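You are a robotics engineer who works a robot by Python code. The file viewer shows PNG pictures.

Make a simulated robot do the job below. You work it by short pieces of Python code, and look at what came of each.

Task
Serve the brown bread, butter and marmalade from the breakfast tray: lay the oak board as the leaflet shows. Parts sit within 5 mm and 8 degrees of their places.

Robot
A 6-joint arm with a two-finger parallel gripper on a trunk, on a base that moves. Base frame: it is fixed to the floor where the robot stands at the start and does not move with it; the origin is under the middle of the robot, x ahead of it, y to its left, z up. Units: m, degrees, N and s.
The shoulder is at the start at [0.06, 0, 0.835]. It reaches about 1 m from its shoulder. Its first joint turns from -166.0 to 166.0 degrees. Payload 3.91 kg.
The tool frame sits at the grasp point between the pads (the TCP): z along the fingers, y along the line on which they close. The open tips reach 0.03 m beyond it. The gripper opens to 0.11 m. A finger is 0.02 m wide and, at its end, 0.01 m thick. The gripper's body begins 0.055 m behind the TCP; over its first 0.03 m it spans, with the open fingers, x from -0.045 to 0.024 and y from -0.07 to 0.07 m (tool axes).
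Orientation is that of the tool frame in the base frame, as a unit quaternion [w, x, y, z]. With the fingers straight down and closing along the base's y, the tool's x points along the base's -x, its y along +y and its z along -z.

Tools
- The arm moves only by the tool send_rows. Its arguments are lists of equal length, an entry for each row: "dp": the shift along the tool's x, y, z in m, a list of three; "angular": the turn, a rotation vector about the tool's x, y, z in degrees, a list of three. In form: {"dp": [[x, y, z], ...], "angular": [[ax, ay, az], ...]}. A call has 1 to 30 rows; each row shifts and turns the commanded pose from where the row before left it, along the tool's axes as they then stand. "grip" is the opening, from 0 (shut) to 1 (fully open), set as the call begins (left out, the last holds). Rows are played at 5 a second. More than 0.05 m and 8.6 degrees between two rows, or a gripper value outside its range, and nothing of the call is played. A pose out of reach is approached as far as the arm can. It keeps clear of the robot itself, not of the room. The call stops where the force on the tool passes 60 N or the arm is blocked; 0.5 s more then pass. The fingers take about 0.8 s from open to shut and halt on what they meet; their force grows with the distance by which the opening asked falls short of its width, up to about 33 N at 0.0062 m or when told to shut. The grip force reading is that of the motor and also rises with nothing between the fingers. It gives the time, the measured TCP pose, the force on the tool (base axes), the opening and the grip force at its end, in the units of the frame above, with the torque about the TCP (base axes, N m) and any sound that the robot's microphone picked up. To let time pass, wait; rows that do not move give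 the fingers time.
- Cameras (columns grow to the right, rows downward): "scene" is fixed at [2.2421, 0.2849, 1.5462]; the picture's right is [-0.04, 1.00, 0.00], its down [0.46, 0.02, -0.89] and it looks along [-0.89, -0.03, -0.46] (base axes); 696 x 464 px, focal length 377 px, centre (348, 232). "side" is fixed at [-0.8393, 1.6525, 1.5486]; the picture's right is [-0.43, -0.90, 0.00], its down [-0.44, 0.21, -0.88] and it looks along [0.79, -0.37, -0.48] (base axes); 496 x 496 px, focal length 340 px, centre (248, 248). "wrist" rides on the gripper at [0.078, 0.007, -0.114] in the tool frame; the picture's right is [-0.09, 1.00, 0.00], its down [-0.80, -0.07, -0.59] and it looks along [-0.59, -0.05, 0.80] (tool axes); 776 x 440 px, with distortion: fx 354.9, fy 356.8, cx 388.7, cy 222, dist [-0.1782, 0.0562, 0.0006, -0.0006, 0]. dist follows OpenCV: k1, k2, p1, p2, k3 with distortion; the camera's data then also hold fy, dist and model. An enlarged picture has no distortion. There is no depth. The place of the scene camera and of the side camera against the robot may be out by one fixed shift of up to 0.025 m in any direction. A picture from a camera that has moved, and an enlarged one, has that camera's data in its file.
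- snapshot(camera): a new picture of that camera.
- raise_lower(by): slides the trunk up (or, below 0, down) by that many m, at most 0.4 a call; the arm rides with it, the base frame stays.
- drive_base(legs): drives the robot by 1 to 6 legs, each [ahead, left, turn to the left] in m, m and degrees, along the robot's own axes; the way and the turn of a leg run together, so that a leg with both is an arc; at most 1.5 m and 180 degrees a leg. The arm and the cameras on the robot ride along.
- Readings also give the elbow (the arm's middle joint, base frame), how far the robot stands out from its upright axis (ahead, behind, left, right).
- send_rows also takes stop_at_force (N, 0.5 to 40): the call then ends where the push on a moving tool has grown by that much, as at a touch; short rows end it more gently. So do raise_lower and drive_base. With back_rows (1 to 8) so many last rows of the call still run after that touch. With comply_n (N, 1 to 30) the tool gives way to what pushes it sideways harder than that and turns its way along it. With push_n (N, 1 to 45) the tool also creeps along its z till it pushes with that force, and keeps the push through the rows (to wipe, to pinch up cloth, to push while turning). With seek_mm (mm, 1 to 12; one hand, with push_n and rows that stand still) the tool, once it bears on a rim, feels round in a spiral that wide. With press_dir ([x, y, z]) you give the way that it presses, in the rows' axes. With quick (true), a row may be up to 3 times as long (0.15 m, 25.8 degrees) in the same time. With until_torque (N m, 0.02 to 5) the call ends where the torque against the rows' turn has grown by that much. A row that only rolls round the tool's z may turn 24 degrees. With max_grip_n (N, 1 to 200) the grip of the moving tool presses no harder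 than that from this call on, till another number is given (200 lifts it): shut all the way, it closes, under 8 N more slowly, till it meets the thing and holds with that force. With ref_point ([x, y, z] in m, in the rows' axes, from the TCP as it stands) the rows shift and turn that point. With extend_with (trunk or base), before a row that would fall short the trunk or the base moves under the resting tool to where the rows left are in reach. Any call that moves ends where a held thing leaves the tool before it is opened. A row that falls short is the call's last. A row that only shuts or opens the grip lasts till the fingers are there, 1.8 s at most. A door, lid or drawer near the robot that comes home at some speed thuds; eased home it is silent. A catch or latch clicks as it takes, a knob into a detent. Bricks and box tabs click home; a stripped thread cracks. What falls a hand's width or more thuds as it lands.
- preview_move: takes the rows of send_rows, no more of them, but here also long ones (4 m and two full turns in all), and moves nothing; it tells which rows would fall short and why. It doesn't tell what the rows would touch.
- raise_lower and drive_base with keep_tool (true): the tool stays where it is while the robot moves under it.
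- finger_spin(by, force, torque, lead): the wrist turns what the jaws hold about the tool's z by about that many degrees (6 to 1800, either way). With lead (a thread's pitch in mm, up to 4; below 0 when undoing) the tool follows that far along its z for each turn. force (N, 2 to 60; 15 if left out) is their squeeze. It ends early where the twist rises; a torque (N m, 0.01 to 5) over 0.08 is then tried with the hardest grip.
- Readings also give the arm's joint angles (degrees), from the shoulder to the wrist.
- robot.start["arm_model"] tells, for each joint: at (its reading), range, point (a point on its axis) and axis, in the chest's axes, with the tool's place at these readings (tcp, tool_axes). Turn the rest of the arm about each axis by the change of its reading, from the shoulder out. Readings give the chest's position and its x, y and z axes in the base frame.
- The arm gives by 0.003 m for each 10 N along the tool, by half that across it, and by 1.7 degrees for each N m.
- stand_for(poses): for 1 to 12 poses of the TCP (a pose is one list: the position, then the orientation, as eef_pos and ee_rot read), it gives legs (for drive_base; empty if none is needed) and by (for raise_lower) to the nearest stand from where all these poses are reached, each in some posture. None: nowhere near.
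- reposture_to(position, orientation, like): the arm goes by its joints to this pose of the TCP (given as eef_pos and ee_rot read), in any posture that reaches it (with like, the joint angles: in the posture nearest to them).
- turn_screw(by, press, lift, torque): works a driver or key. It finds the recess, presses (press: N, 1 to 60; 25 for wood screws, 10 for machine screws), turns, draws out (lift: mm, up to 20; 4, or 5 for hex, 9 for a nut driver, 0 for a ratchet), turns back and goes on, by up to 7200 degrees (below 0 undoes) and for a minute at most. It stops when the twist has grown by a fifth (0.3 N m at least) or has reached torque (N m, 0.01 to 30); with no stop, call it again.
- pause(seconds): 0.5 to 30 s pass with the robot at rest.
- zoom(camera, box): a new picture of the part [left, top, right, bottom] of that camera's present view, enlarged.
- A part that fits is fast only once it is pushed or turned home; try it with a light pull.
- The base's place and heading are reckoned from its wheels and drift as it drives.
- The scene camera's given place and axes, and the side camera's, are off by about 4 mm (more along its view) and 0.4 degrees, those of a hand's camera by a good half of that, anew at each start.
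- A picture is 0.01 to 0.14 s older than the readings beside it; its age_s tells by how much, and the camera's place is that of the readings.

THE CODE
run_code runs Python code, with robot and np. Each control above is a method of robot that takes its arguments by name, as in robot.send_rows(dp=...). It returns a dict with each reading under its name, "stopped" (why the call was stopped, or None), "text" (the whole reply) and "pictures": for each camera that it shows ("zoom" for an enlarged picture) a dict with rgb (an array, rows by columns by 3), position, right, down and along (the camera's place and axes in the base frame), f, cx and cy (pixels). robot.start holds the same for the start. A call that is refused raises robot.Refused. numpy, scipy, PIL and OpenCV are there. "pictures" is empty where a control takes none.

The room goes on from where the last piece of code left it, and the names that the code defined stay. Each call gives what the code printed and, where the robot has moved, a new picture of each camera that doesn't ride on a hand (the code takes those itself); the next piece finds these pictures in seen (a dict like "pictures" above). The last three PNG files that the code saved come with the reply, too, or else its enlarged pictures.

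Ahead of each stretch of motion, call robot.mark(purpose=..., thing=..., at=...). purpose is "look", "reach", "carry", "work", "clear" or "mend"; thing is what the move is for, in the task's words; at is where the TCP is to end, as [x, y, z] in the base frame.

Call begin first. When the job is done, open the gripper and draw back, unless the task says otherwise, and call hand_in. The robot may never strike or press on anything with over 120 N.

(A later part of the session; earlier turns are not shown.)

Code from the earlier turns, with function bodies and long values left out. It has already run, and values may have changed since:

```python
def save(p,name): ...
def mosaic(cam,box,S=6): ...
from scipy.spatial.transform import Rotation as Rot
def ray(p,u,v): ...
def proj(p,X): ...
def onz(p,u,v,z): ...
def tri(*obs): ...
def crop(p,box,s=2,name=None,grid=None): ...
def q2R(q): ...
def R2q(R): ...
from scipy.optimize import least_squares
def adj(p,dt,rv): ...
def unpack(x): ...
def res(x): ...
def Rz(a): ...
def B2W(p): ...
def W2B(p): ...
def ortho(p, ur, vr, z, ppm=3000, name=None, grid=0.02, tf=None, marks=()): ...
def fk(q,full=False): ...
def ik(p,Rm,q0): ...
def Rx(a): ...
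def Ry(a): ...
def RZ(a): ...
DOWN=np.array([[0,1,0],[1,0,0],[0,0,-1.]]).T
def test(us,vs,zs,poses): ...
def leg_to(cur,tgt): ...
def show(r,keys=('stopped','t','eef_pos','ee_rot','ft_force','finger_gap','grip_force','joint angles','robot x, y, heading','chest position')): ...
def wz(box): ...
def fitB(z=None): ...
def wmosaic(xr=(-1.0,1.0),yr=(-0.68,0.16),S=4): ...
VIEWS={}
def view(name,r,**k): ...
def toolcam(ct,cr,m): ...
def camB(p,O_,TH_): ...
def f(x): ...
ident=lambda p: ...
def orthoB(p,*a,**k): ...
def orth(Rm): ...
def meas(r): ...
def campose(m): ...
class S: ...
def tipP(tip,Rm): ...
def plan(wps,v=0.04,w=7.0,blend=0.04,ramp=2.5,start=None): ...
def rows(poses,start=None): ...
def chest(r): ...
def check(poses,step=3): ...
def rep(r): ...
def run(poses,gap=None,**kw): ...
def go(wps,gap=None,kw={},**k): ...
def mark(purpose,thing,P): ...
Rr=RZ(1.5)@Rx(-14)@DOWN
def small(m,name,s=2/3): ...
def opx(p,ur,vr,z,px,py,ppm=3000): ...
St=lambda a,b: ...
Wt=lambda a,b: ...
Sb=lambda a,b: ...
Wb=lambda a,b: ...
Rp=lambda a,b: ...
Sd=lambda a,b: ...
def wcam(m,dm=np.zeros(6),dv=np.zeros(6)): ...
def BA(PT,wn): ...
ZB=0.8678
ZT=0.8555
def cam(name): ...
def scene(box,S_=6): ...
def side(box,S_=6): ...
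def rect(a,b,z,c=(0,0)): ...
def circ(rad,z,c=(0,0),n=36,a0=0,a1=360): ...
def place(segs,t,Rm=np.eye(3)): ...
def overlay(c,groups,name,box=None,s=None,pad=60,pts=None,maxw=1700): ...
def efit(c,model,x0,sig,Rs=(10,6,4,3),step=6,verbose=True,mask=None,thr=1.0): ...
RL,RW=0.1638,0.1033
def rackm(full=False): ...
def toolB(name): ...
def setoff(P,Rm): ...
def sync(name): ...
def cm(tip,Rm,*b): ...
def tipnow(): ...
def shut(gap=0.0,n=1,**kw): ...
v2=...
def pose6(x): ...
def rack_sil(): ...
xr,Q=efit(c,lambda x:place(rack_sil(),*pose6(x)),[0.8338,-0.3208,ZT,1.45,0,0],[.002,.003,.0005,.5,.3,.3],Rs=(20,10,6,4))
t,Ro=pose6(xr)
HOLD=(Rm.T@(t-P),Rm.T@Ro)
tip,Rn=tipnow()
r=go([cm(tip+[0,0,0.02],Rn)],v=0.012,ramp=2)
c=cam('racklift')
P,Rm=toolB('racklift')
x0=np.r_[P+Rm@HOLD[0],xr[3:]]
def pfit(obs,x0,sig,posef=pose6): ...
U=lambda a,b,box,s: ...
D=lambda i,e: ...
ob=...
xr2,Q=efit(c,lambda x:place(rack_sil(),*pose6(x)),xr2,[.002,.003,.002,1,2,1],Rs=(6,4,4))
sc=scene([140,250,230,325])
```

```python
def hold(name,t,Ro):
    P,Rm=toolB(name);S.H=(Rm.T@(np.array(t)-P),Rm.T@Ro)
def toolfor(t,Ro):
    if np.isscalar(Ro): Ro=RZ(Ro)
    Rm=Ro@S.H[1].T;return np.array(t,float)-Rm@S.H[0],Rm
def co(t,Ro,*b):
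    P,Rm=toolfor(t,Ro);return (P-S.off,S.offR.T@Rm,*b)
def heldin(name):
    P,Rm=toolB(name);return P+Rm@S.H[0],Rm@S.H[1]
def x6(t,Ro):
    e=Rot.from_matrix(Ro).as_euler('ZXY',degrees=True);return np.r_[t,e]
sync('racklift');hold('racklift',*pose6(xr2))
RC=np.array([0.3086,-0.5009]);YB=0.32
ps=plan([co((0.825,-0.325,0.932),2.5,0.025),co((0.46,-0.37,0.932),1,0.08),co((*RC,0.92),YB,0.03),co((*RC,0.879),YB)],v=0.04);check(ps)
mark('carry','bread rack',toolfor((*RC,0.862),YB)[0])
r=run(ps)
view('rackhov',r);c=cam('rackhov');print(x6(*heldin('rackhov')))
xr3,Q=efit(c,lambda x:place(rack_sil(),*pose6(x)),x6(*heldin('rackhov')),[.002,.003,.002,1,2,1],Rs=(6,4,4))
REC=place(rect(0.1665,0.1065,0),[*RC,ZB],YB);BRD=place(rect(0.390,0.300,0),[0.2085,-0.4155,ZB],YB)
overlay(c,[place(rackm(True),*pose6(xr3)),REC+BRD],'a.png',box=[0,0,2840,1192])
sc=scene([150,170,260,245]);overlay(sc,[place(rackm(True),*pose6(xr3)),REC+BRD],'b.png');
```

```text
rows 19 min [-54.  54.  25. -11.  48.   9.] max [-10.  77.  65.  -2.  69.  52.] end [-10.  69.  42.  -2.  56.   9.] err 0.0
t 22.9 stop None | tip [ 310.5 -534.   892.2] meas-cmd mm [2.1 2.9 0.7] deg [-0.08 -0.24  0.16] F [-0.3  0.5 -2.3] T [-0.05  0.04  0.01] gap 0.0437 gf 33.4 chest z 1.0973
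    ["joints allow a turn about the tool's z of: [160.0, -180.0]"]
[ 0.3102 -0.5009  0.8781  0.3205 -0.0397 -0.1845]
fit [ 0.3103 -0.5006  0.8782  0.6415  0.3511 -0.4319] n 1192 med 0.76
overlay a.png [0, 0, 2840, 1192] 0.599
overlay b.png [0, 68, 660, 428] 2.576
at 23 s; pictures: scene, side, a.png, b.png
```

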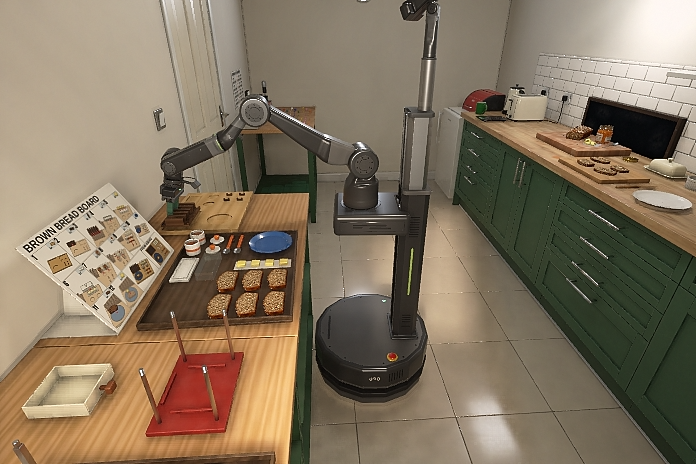

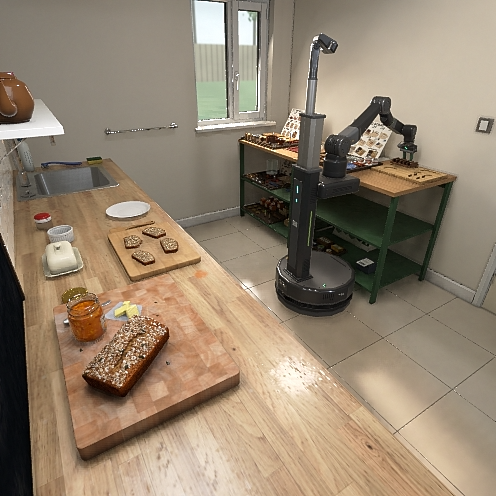

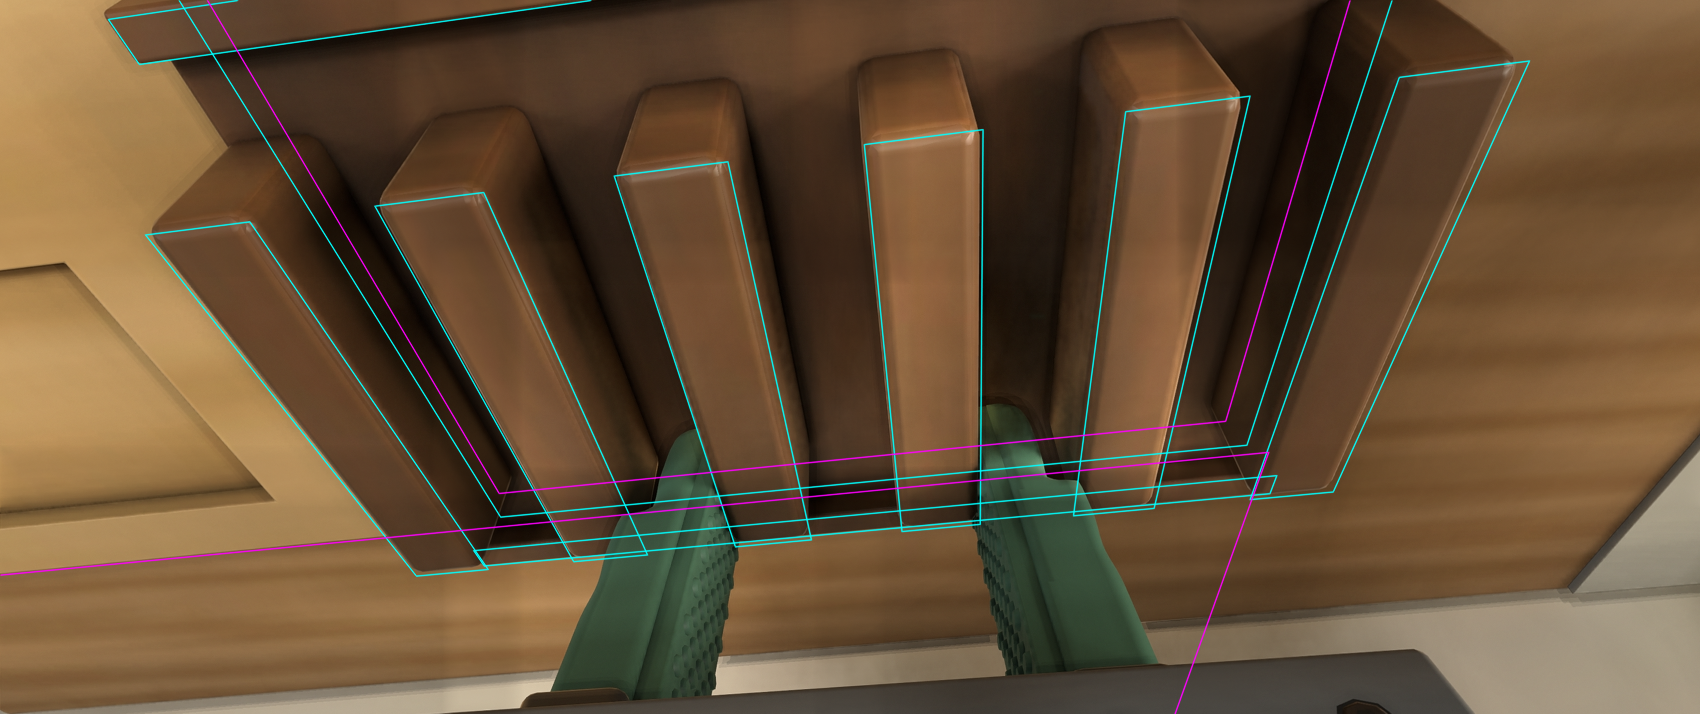

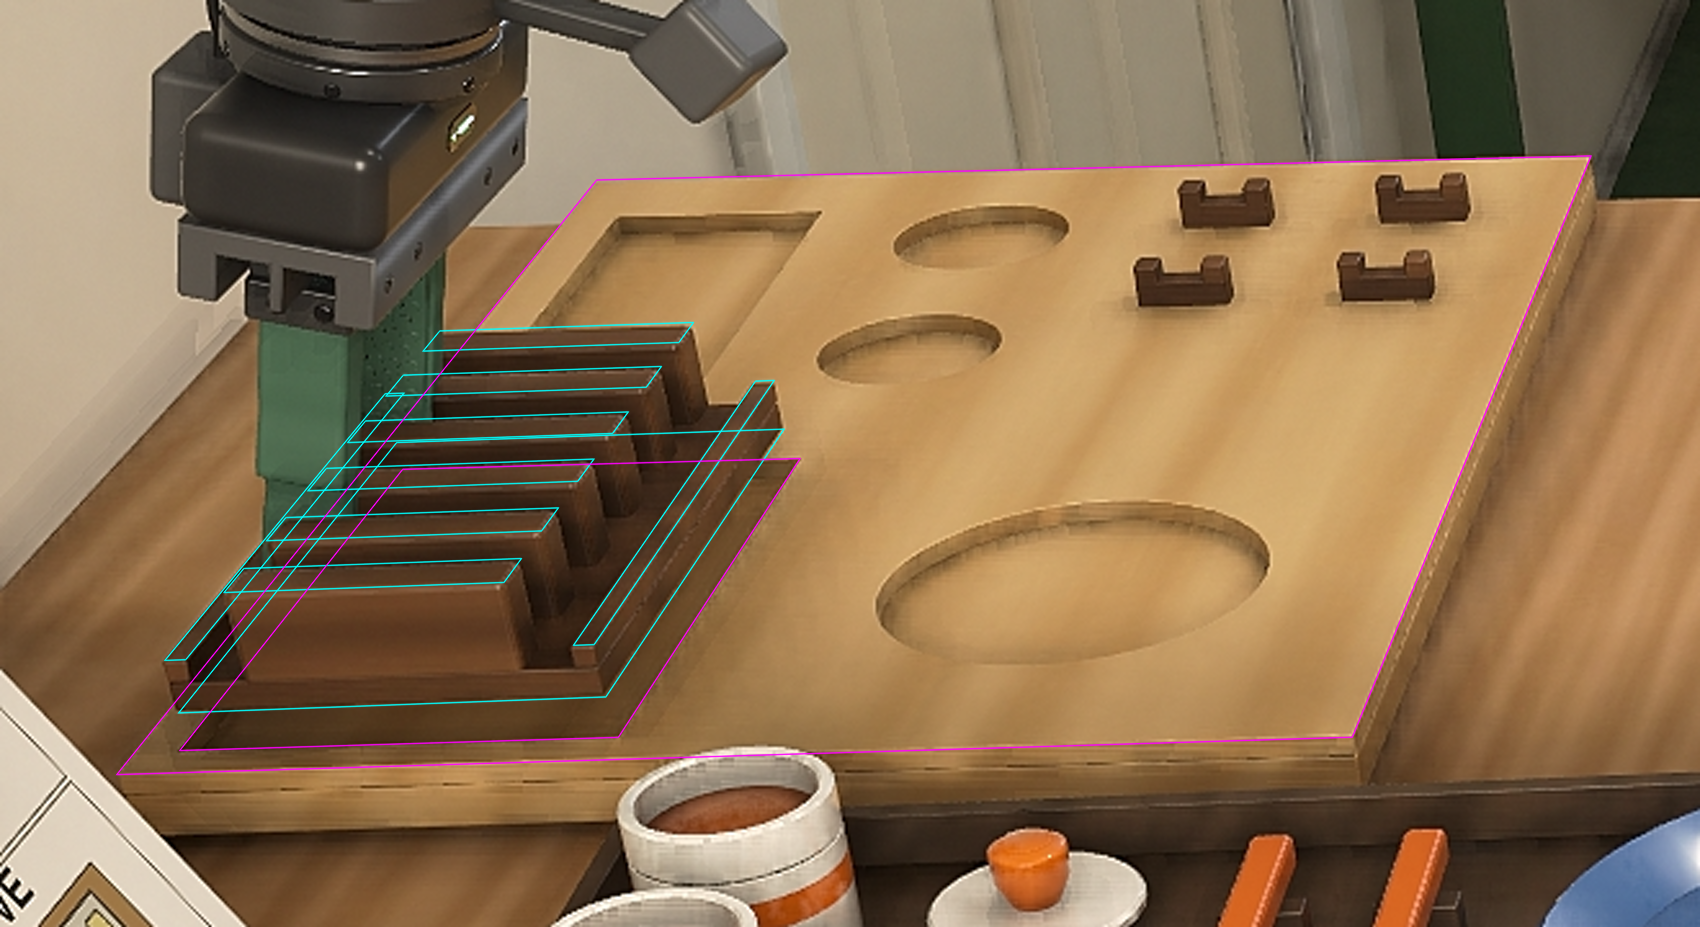

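```python
BC=np.array([0.2085,-0.4155]);
def bxy(u,v): return (RZ(-YB)@np.array([u-BC[0],v-BC[1],0]))[:2]
DCN=np.array([0.1090,-0.5212]);POT=[np.array([0.1505,-0.4383]),np.array([0.0665,-0.4387])];PLC=np.array([0.3078,-0.3552])
def boardm(which='brdpP'):
    sg=[]
    if 'b' in which: sg+=rect(0.390,0.300,0)
    if 'r' in which: sg+=rect(0.1665,0.1065,0,bxy(*RC))
    if 'd' in which: sg+=rect(0.1305,0.0605,0,bxy(*DCN))
    if 'p' in which: sg+=circ(0.025,0,bxy(*POT[0]))+circ(0.025,0,bxy(*POT[1]))
    if 'P' in which: sg+=circ(0.0493,0,bxy(*PLC),60)
    return sg
XB0=np.array([*BC,ZB,YB,0,0])
overlay(c,[place(boardm(),*pose6(XB0))],'a.png',box=[0,380,800,1000])
overlay(vB:=cam('top'),[place(boardm(),*pose6(XB0))],'b.png');
```

```text
overlay a.png [0, 380, 800, 1000] 1.613
overlay b.png [412, 263, 1483, 1042] 1.284
at 23 s; pictures: a.png, b.png
```

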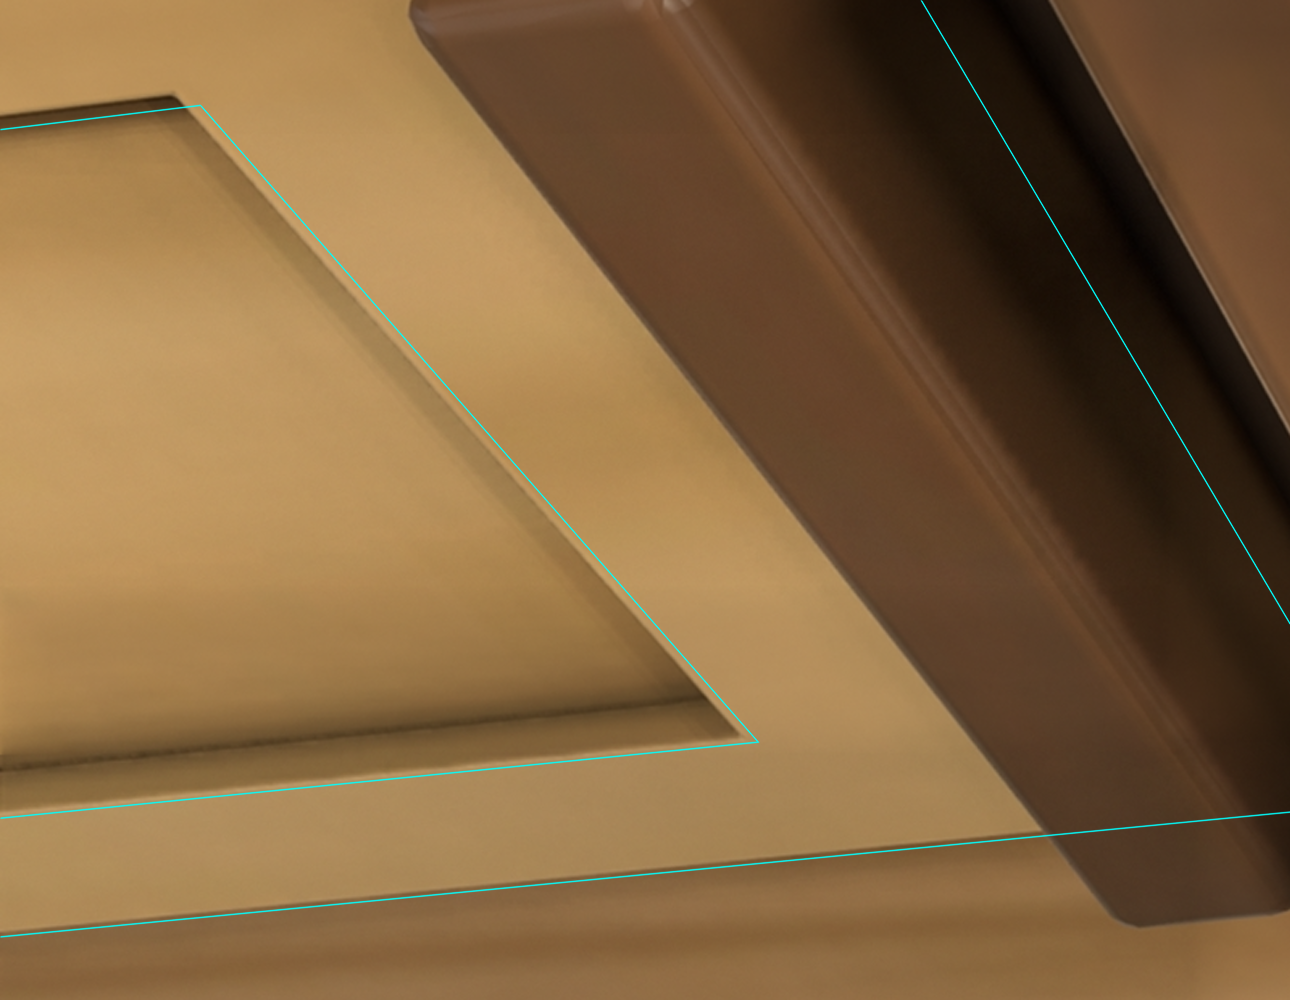

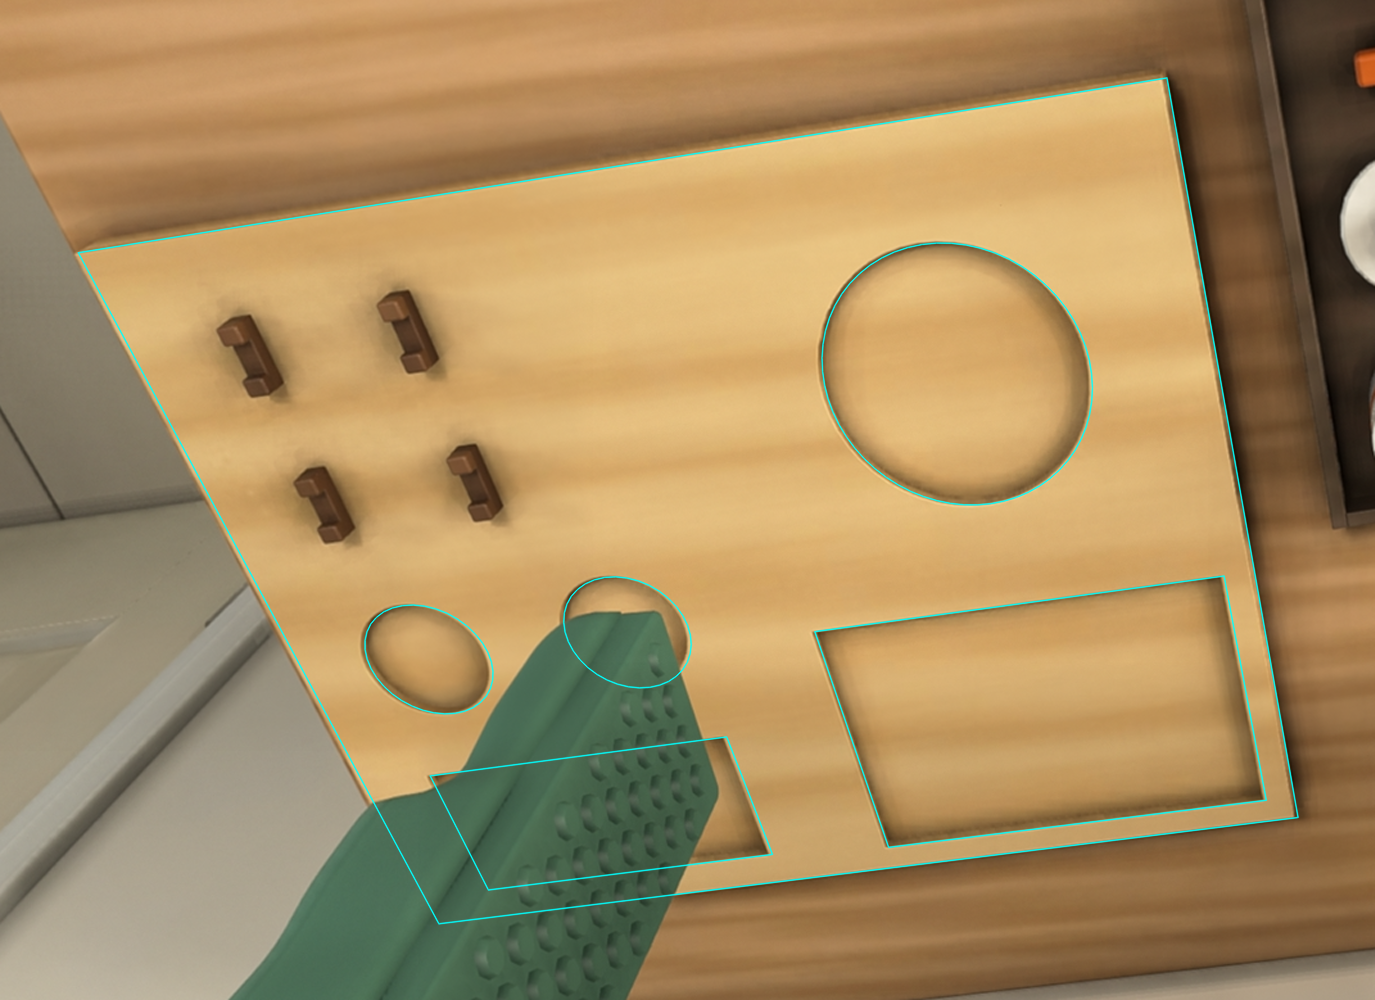

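```python
sync('rackhov');hold('rackhov',*pose6(xr3*[1,1,1,1,0.5,0.5]))
T=np.array([0.3075,-0.5001])
ps=plan([co((*T,0.8725),YB,0.003),co((*T,0.8595),YB)],v=0.004,ramp=1)
r=run(ps,stop_at_force=4)
def objnow(r):
    P,Rm=meas(r);return x6(P+Rm@S.H[0],Rm@S.H[1])
print(objnow(r))
sc=scene([150,170,260,245]);overlay(sc,[place(rackm(True),*pose6(objnow(r))),REC+BRD],'b.png');save(sc,'a.png')
```

```text
t 24.6 stop stopped in row 6: the force on the tool changed by as much as was asked; the commanded pose now lies on the row's line, as far along as the tool got | tip [ 307.8 -535.5  878.2] meas-cmd mm [2.3 0.7 5.3] deg [ 0.12 -0.15  0.28] F [ 0.7 -0.6 -2.5] T [-0.02 -0.12  0.05] gap 0.0437 gf 32.1 chest z 1.0973
    ["joints allow a turn about the tool's z of: [160.0, -180.0]", "stopped in row 6: the force on the tool changed by as much as was asked; the commanded pose now lies on the row's line, as far along as the tool got"]
[ 0.308  -0.5025  0.8642  0.5384  0.1039  0.0319]
overlay b.png [0, 68, 660, 428] 2.576
at 25 s; pictures: scene, side, b.png, a.png
```

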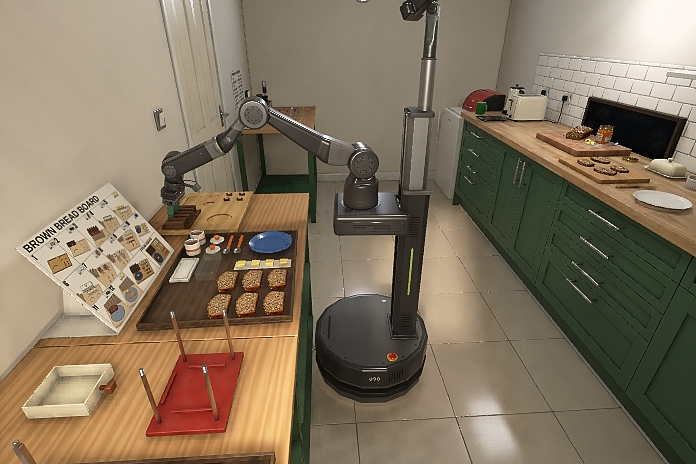

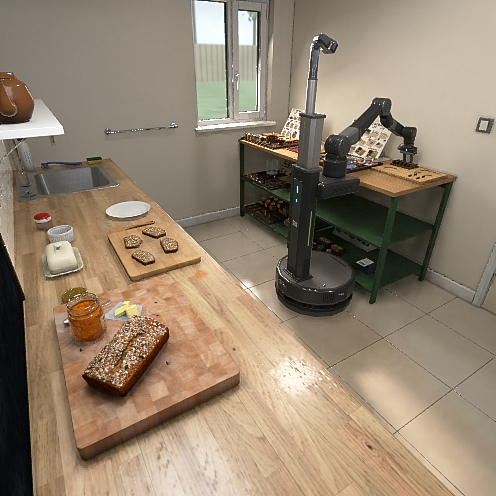

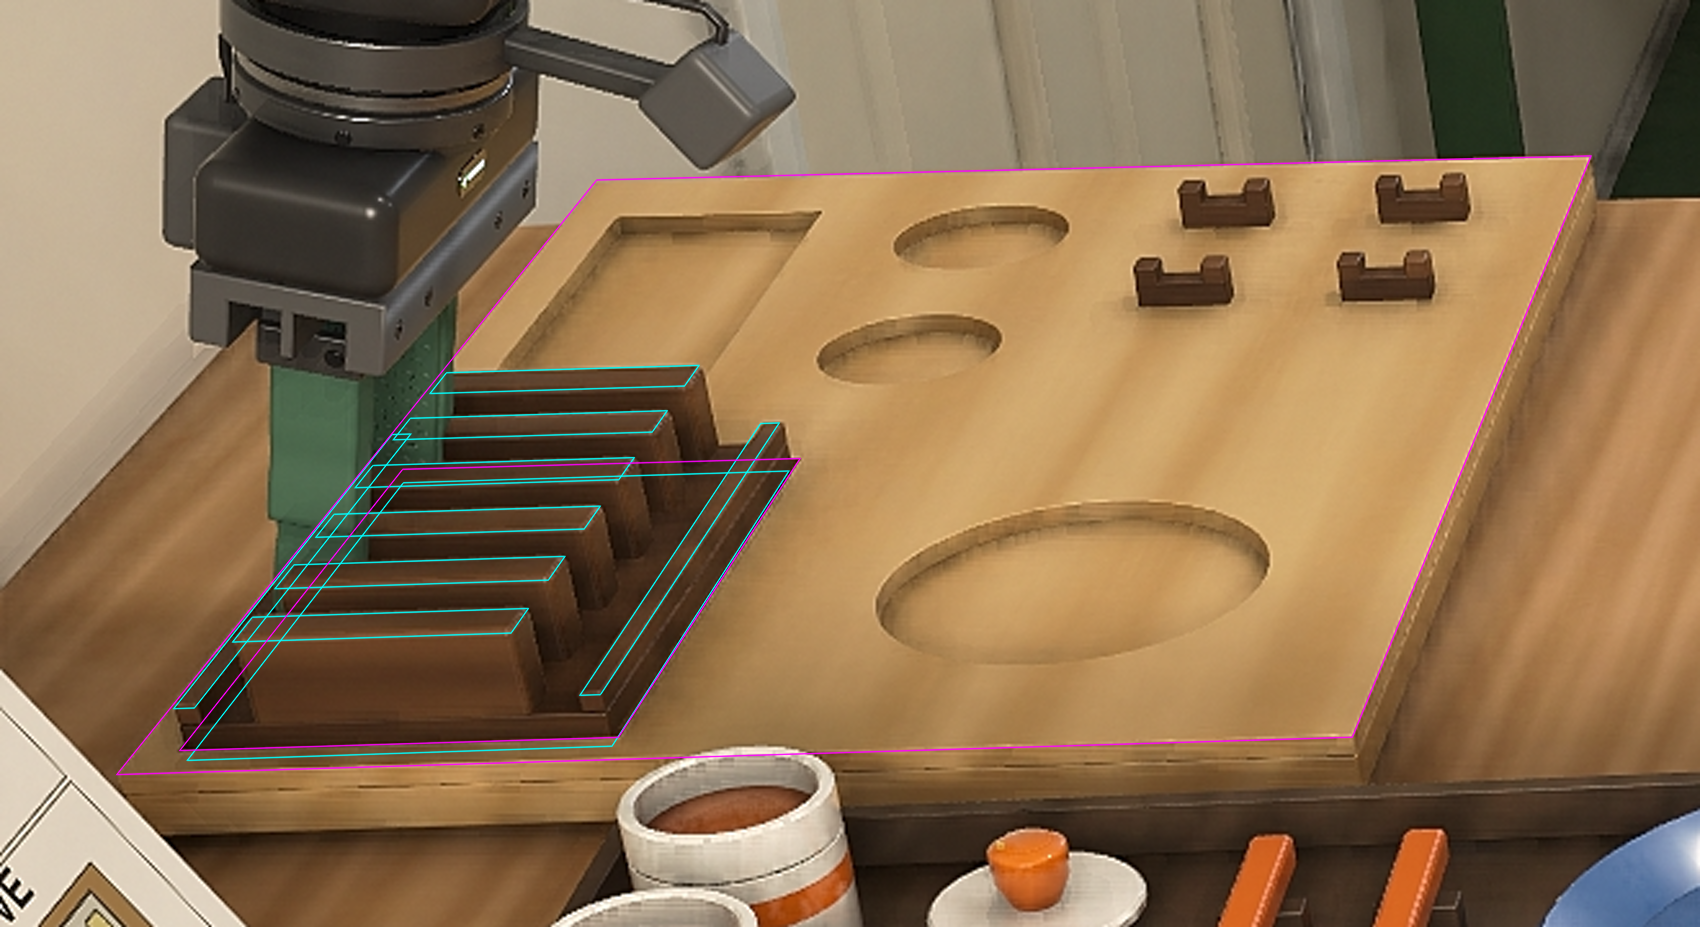

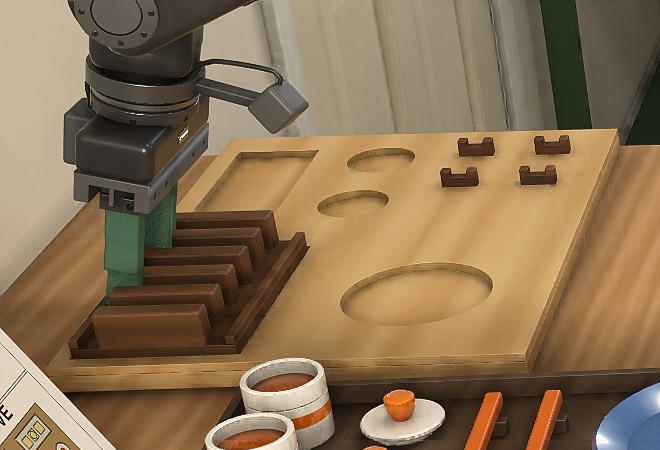

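```python
S.off=np.zeros(3);S.offR=np.eye(3)
sc=scene([190,245,305,330])
orthoB(sc,(0.68,0.94),(-0.28,-0.02),0.870,ppm=4500,name='a.png',grid=0.01)
orthoB(cam('top'),(0.68,0.94),(-0.28,-0.18),0.870,ppm=6000,name='b.png',grid=0.01)
cch,Rch=chest(r);print(cch,np.degrees(Rot.from_matrix(Rch).as_rotvec()))
def ikB(tip,Rm,q0=[0,50,70,0,60,0]):
    q,e=ik(Rch.T@(tipP(tip,Rm)-cch),Rch.T@Rm,q0);return q.round(),round(e,1)
for al in(35,40,45):
    print(al)
    for n,(u,vv) in {'B2':(0.864,-0.165),'B1':(0.862,-0.09),'A3':(0.749,-0.243),'A2':(0.747,-0.168),'A1':(0.745,-0.093)}.items():
        print('  ',n,ikB((u,vv,0.865),RZ(1.5)@Rx(al)@DOWN),ikB((u-0.02,vv,0.92),RZ(1.5)@Rx(al)@DOWN))
    for u in(0.3686,0.2486): print('  slot',ikB((u,-0.501,0.90),RZ(90)@Rx(al-90)@DOWN),ikB((u,-0.501,0.96),RZ(90)@Rx(al-90)@DOWN))
```

```text
[0.2943 0.2824 1.0973] [  0.0867   0.1292 -92.9894]
35
   B2 (array([-55.,  87.,   9.,  27., 106.,  53.]), np.float64(0.0)) (array([-54.,  79.,  17.,  27., 106.,  52.]), np.float64(0.0))
   B1 (array([-60.,  77.,  31.,  28.,  94.,  52.]), np.float64(0.0)) (array([-59.,  70.,  36.,  28.,  95.,  52.]), np.float64(0.0))
   A3 (array([-45.,  82.,  20.,  23., 105.,  41.]), np.float64(0.0)) (array([-44.,  75.,  25.,  22., 106.,  41.]), np.float64(0.0))
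   A2 (array([-49.,  73.,  41.,  24.,  93.,  40.]), np.float64(0.0)) (array([-48.,  67.,  45.,  23.,  95.,  40.]), np.float64(0.0))
   A1 (array([-54.,  67.,  55.,  26.,  84.,  40.]), np.float64(0.0)) (array([-53.,  60.,  59.,  25.,  87.,  41.]), np.float64(0.0))
  slot (array([   3.,   79.,   27.,   55.,   86., -106.]), np.float64(0.0)) (array([   3.,   74.,   27.,   55.,   88., -103.]), np.float64(0.0))
  slot (array([  12.,   84.,   16.,   53.,   97., -106.]), np.float64(0.0)) (array([  12.,   78.,   17.,   53.,   99., -103.]), np.float64(0.0))
40
   B2 (array([-54.,  90.,   2.,  32., 112.,  55.]), np.float64(1.0)) (array([-53.,  82.,  11.,  31., 112.,  54.]), np.float64(0.0))
   B1 (array([-58.,  80.,  26.,  32.,  99.,  52.]), np.float64(0.0)) (array([-58.,  73.,  32.,  31., 100.,  52.]), np.float64(0.0))
   A3 (array([-44.,  86.,  13.,  26., 112.,  43.]), np.float64(0.0)) (array([-43.,  79.,  20.,  26., 113.,  42.]), np.float64(0.0))
   A2 (array([-48.,  76.,  36.,  27.,  98.,  40.]), np.float64(0.0)) (array([-47.,  69.,  41.,  26., 101.,  40.]), np.float64(0.0))
   A1 (array([-52.,  69.,  52.,  28.,  89.,  40.]), np.float64(0.0)) (array([-51.,  62.,  56.,  28.,  92.,  40.]), np.float64(0.0))
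  slot (array([   2.,   77.,   28.,   50.,   84., -105.]), np.float64(0.0)) (array([   2.,   72.,   28.,   50.,   87., -101.]), np.float64(0.0))
  slot (array([  11.,   82.,   18.,   48.,   94., -106.]), np.float64(0.0)) (array([  11.,   77.,   19.,   49.,   97., -103.]), np.float64(0.0))
45
   B2 (array([-53.,  91.,   2.,  36., 113.,  56.]), np.float64(9.0)) (array([-52.,  84.,   9.,  35., 115.,  55.]), np.float64(4.8))
   B1 (array([-57.,  82.,  22.,  35., 104.,  53.]), np.float64(0.0)) (array([-56.,  75.,  29.,  35., 105.,  52.]), np.float64(0.0))
   A3 (array([-43.,  88.,  10.,  30., 115.,  44.]), np.float64(6.1)) (array([-42.,  80.,  18.,  29., 115.,  43.]), np.float64(7.2))
   A2 (array([-47.,  78.,  32.,  30., 104.,  41.]), np.float64(0.0)) (array([-46.,  72.,  37.,  29., 106.,  41.]), np.float64(0.0))
   A1 (array([-51.,  71.,  48.,  31.,  94.,  40.]), np.float64(0.0)) (array([-50.,  65.,  53.,  31.,  97.,  40.]), np.float64(0.0))
  slot (array([   0.,   76.,   29.,   45.,   82., -103.]), np.float64(0.0)) (array([   0.,   71.,   29.,   45.,   85., -100.]), np.float64(0.0))
  slot (array([   9.,   80.,   20.,   44.,   91., -106.]), np.float64(0.0)) (array([   9.,   75.,   20.,   44.,   95., -103.]), np.float64(0.0))
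at 25 s; pictures: a.png, b.png
```

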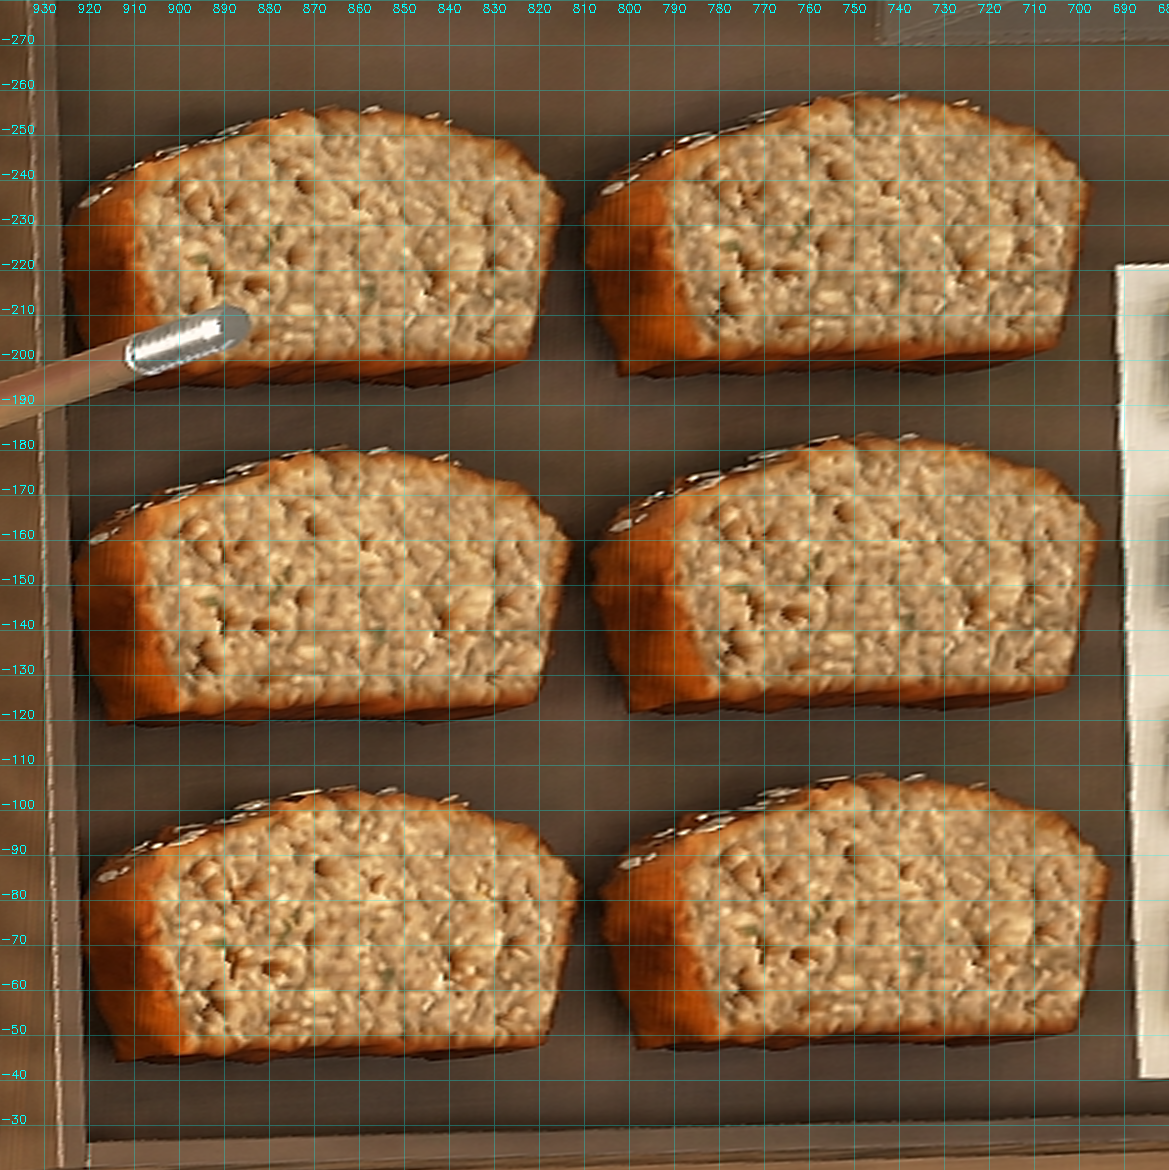

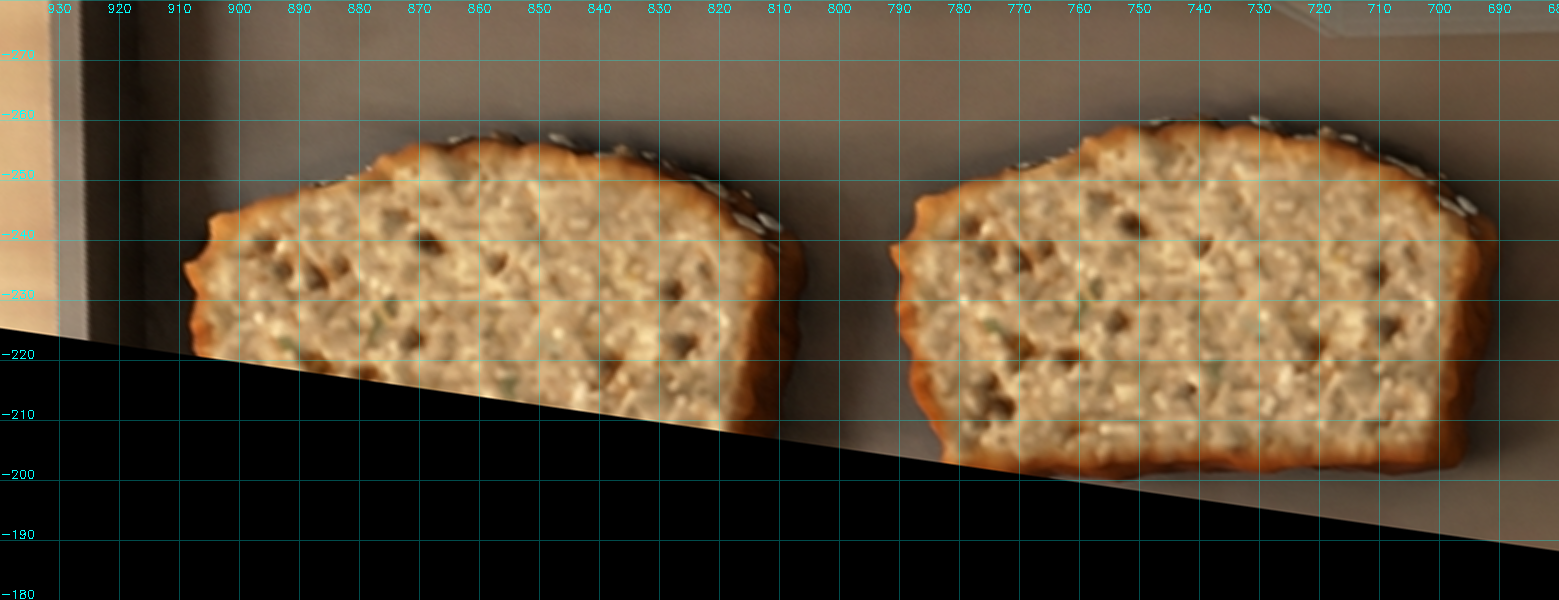

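```python
YT=1.5;AL=35
SL={'A1':(0.7397,-0.0505),'A2':(0.7415,-0.1265),'A3':(0.7435,-0.2023),'B1':(0.8573,-0.0475),'B2':(0.8593,-0.1235),'B3':(0.861,-0.1995)}
def slice_grasp(uv,yaw=YT): return np.array([*uv,0.8635])+RZ(yaw)@np.array([0,-0.029,0]),RZ(yaw)@Rx(AL)@DOWN
tip,Rn=tipnow()
mark('clear','bread rack',tipP(tip+[0,0.008,0.035],Rn))
r=shut(0.0495)
r=go([cm(tip+[0,0.008,0.035],Rn)],v=0.02,ramp=1.5)
view('rackout',r)
g,Rg=slice_grasp(SL['A1'])
mark('reach','slice of brown bread',tipP(g,Rg))
sync('rackout')
ps=plan([cm((0.34,-0.46,0.97),Rn,0.05),cm(g+[-0.03,-0.02,0.08],Rg,0.04),cm(g+[0,0,0.03],Rg)],v=0.045);check(ps)
r=run(ps,gap=0.102)
view('A1pre',r)
c=cam('rackout')
xr4,Q=efit(c,lambda x:place(rack_sil(),*pose6(x)),[0.308,-0.5022,0.8625,0.5,0,0],[.002,.003,.002,1,.2,.2],Rs=(10,6,4,4))
overlay(c,[place(rackm(True),*pose6(xr4)),place(boardm(),*pose6(XB0))],'a.png',box=[0,0,2840,1192])
small(VIEWS['A1pre'],'b.png')
orthoB(cam('A1pre'),(0.68,0.80),(-0.125,-0.035),0.869,ppm=10000,name='c.png',grid=0.01);
```

```text
t 25.5 stop None | tip [ 306.7 -534.6  880. ] meas-cmd mm [-1.1  0.8  1.8] deg [ 0.08 -0.09  0.01] F [ 0.5 -0.2 -0.1] T [0.01 0.01 0.  ] gap 0.0498 gf 0.0 chest z 1.0974
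    ['mean force: [0.66, -0.03, -1.17]', "joints allow a turn about the tool's z of: [160.0, -180.0]"]
t 26.7 stop None | tip [ 307.8 -525.7  914.2] meas-cmd mm [-0.   1.8  1. ] deg [ 0. -0. -0.] F [0.1 0.5 0.6] T [ 0.    0.01 -0.01] gap 0.0498 gf 0.1 chest z 1.0973
    ["joints allow a turn about the tool's z of: [160.0, -180.0]"]
rows 17 min [-54.  51.  46.  -3.  55.   9.] max [-10.  65.  67.  26.  85.  41.] end [-54.  63.  58.  26.  84.  41.] err 0.0
t 31.0 stop None | tip [740.5 -79.6 893.9] meas-cmd mm [0.2 1.5 2.2] deg [-0.35  0.2  -0.03] F [-0.4 -1.1  0.3] T [-0.02 -0.03 -0.02] gap 0.1026 gf 0.1 chest z 1.0985
    ["joints allow a turn about the tool's z of: [130.0, -210.0]"]
fit [ 0.3079 -0.5016  0.8621  0.7759 -0.2719 -0.6585] n 969 med 0.72
overlay a.png [0, 0, 2840, 1192] 0.599
at 31 s; pictures: scene, side, a.png, b.png, c.png
```

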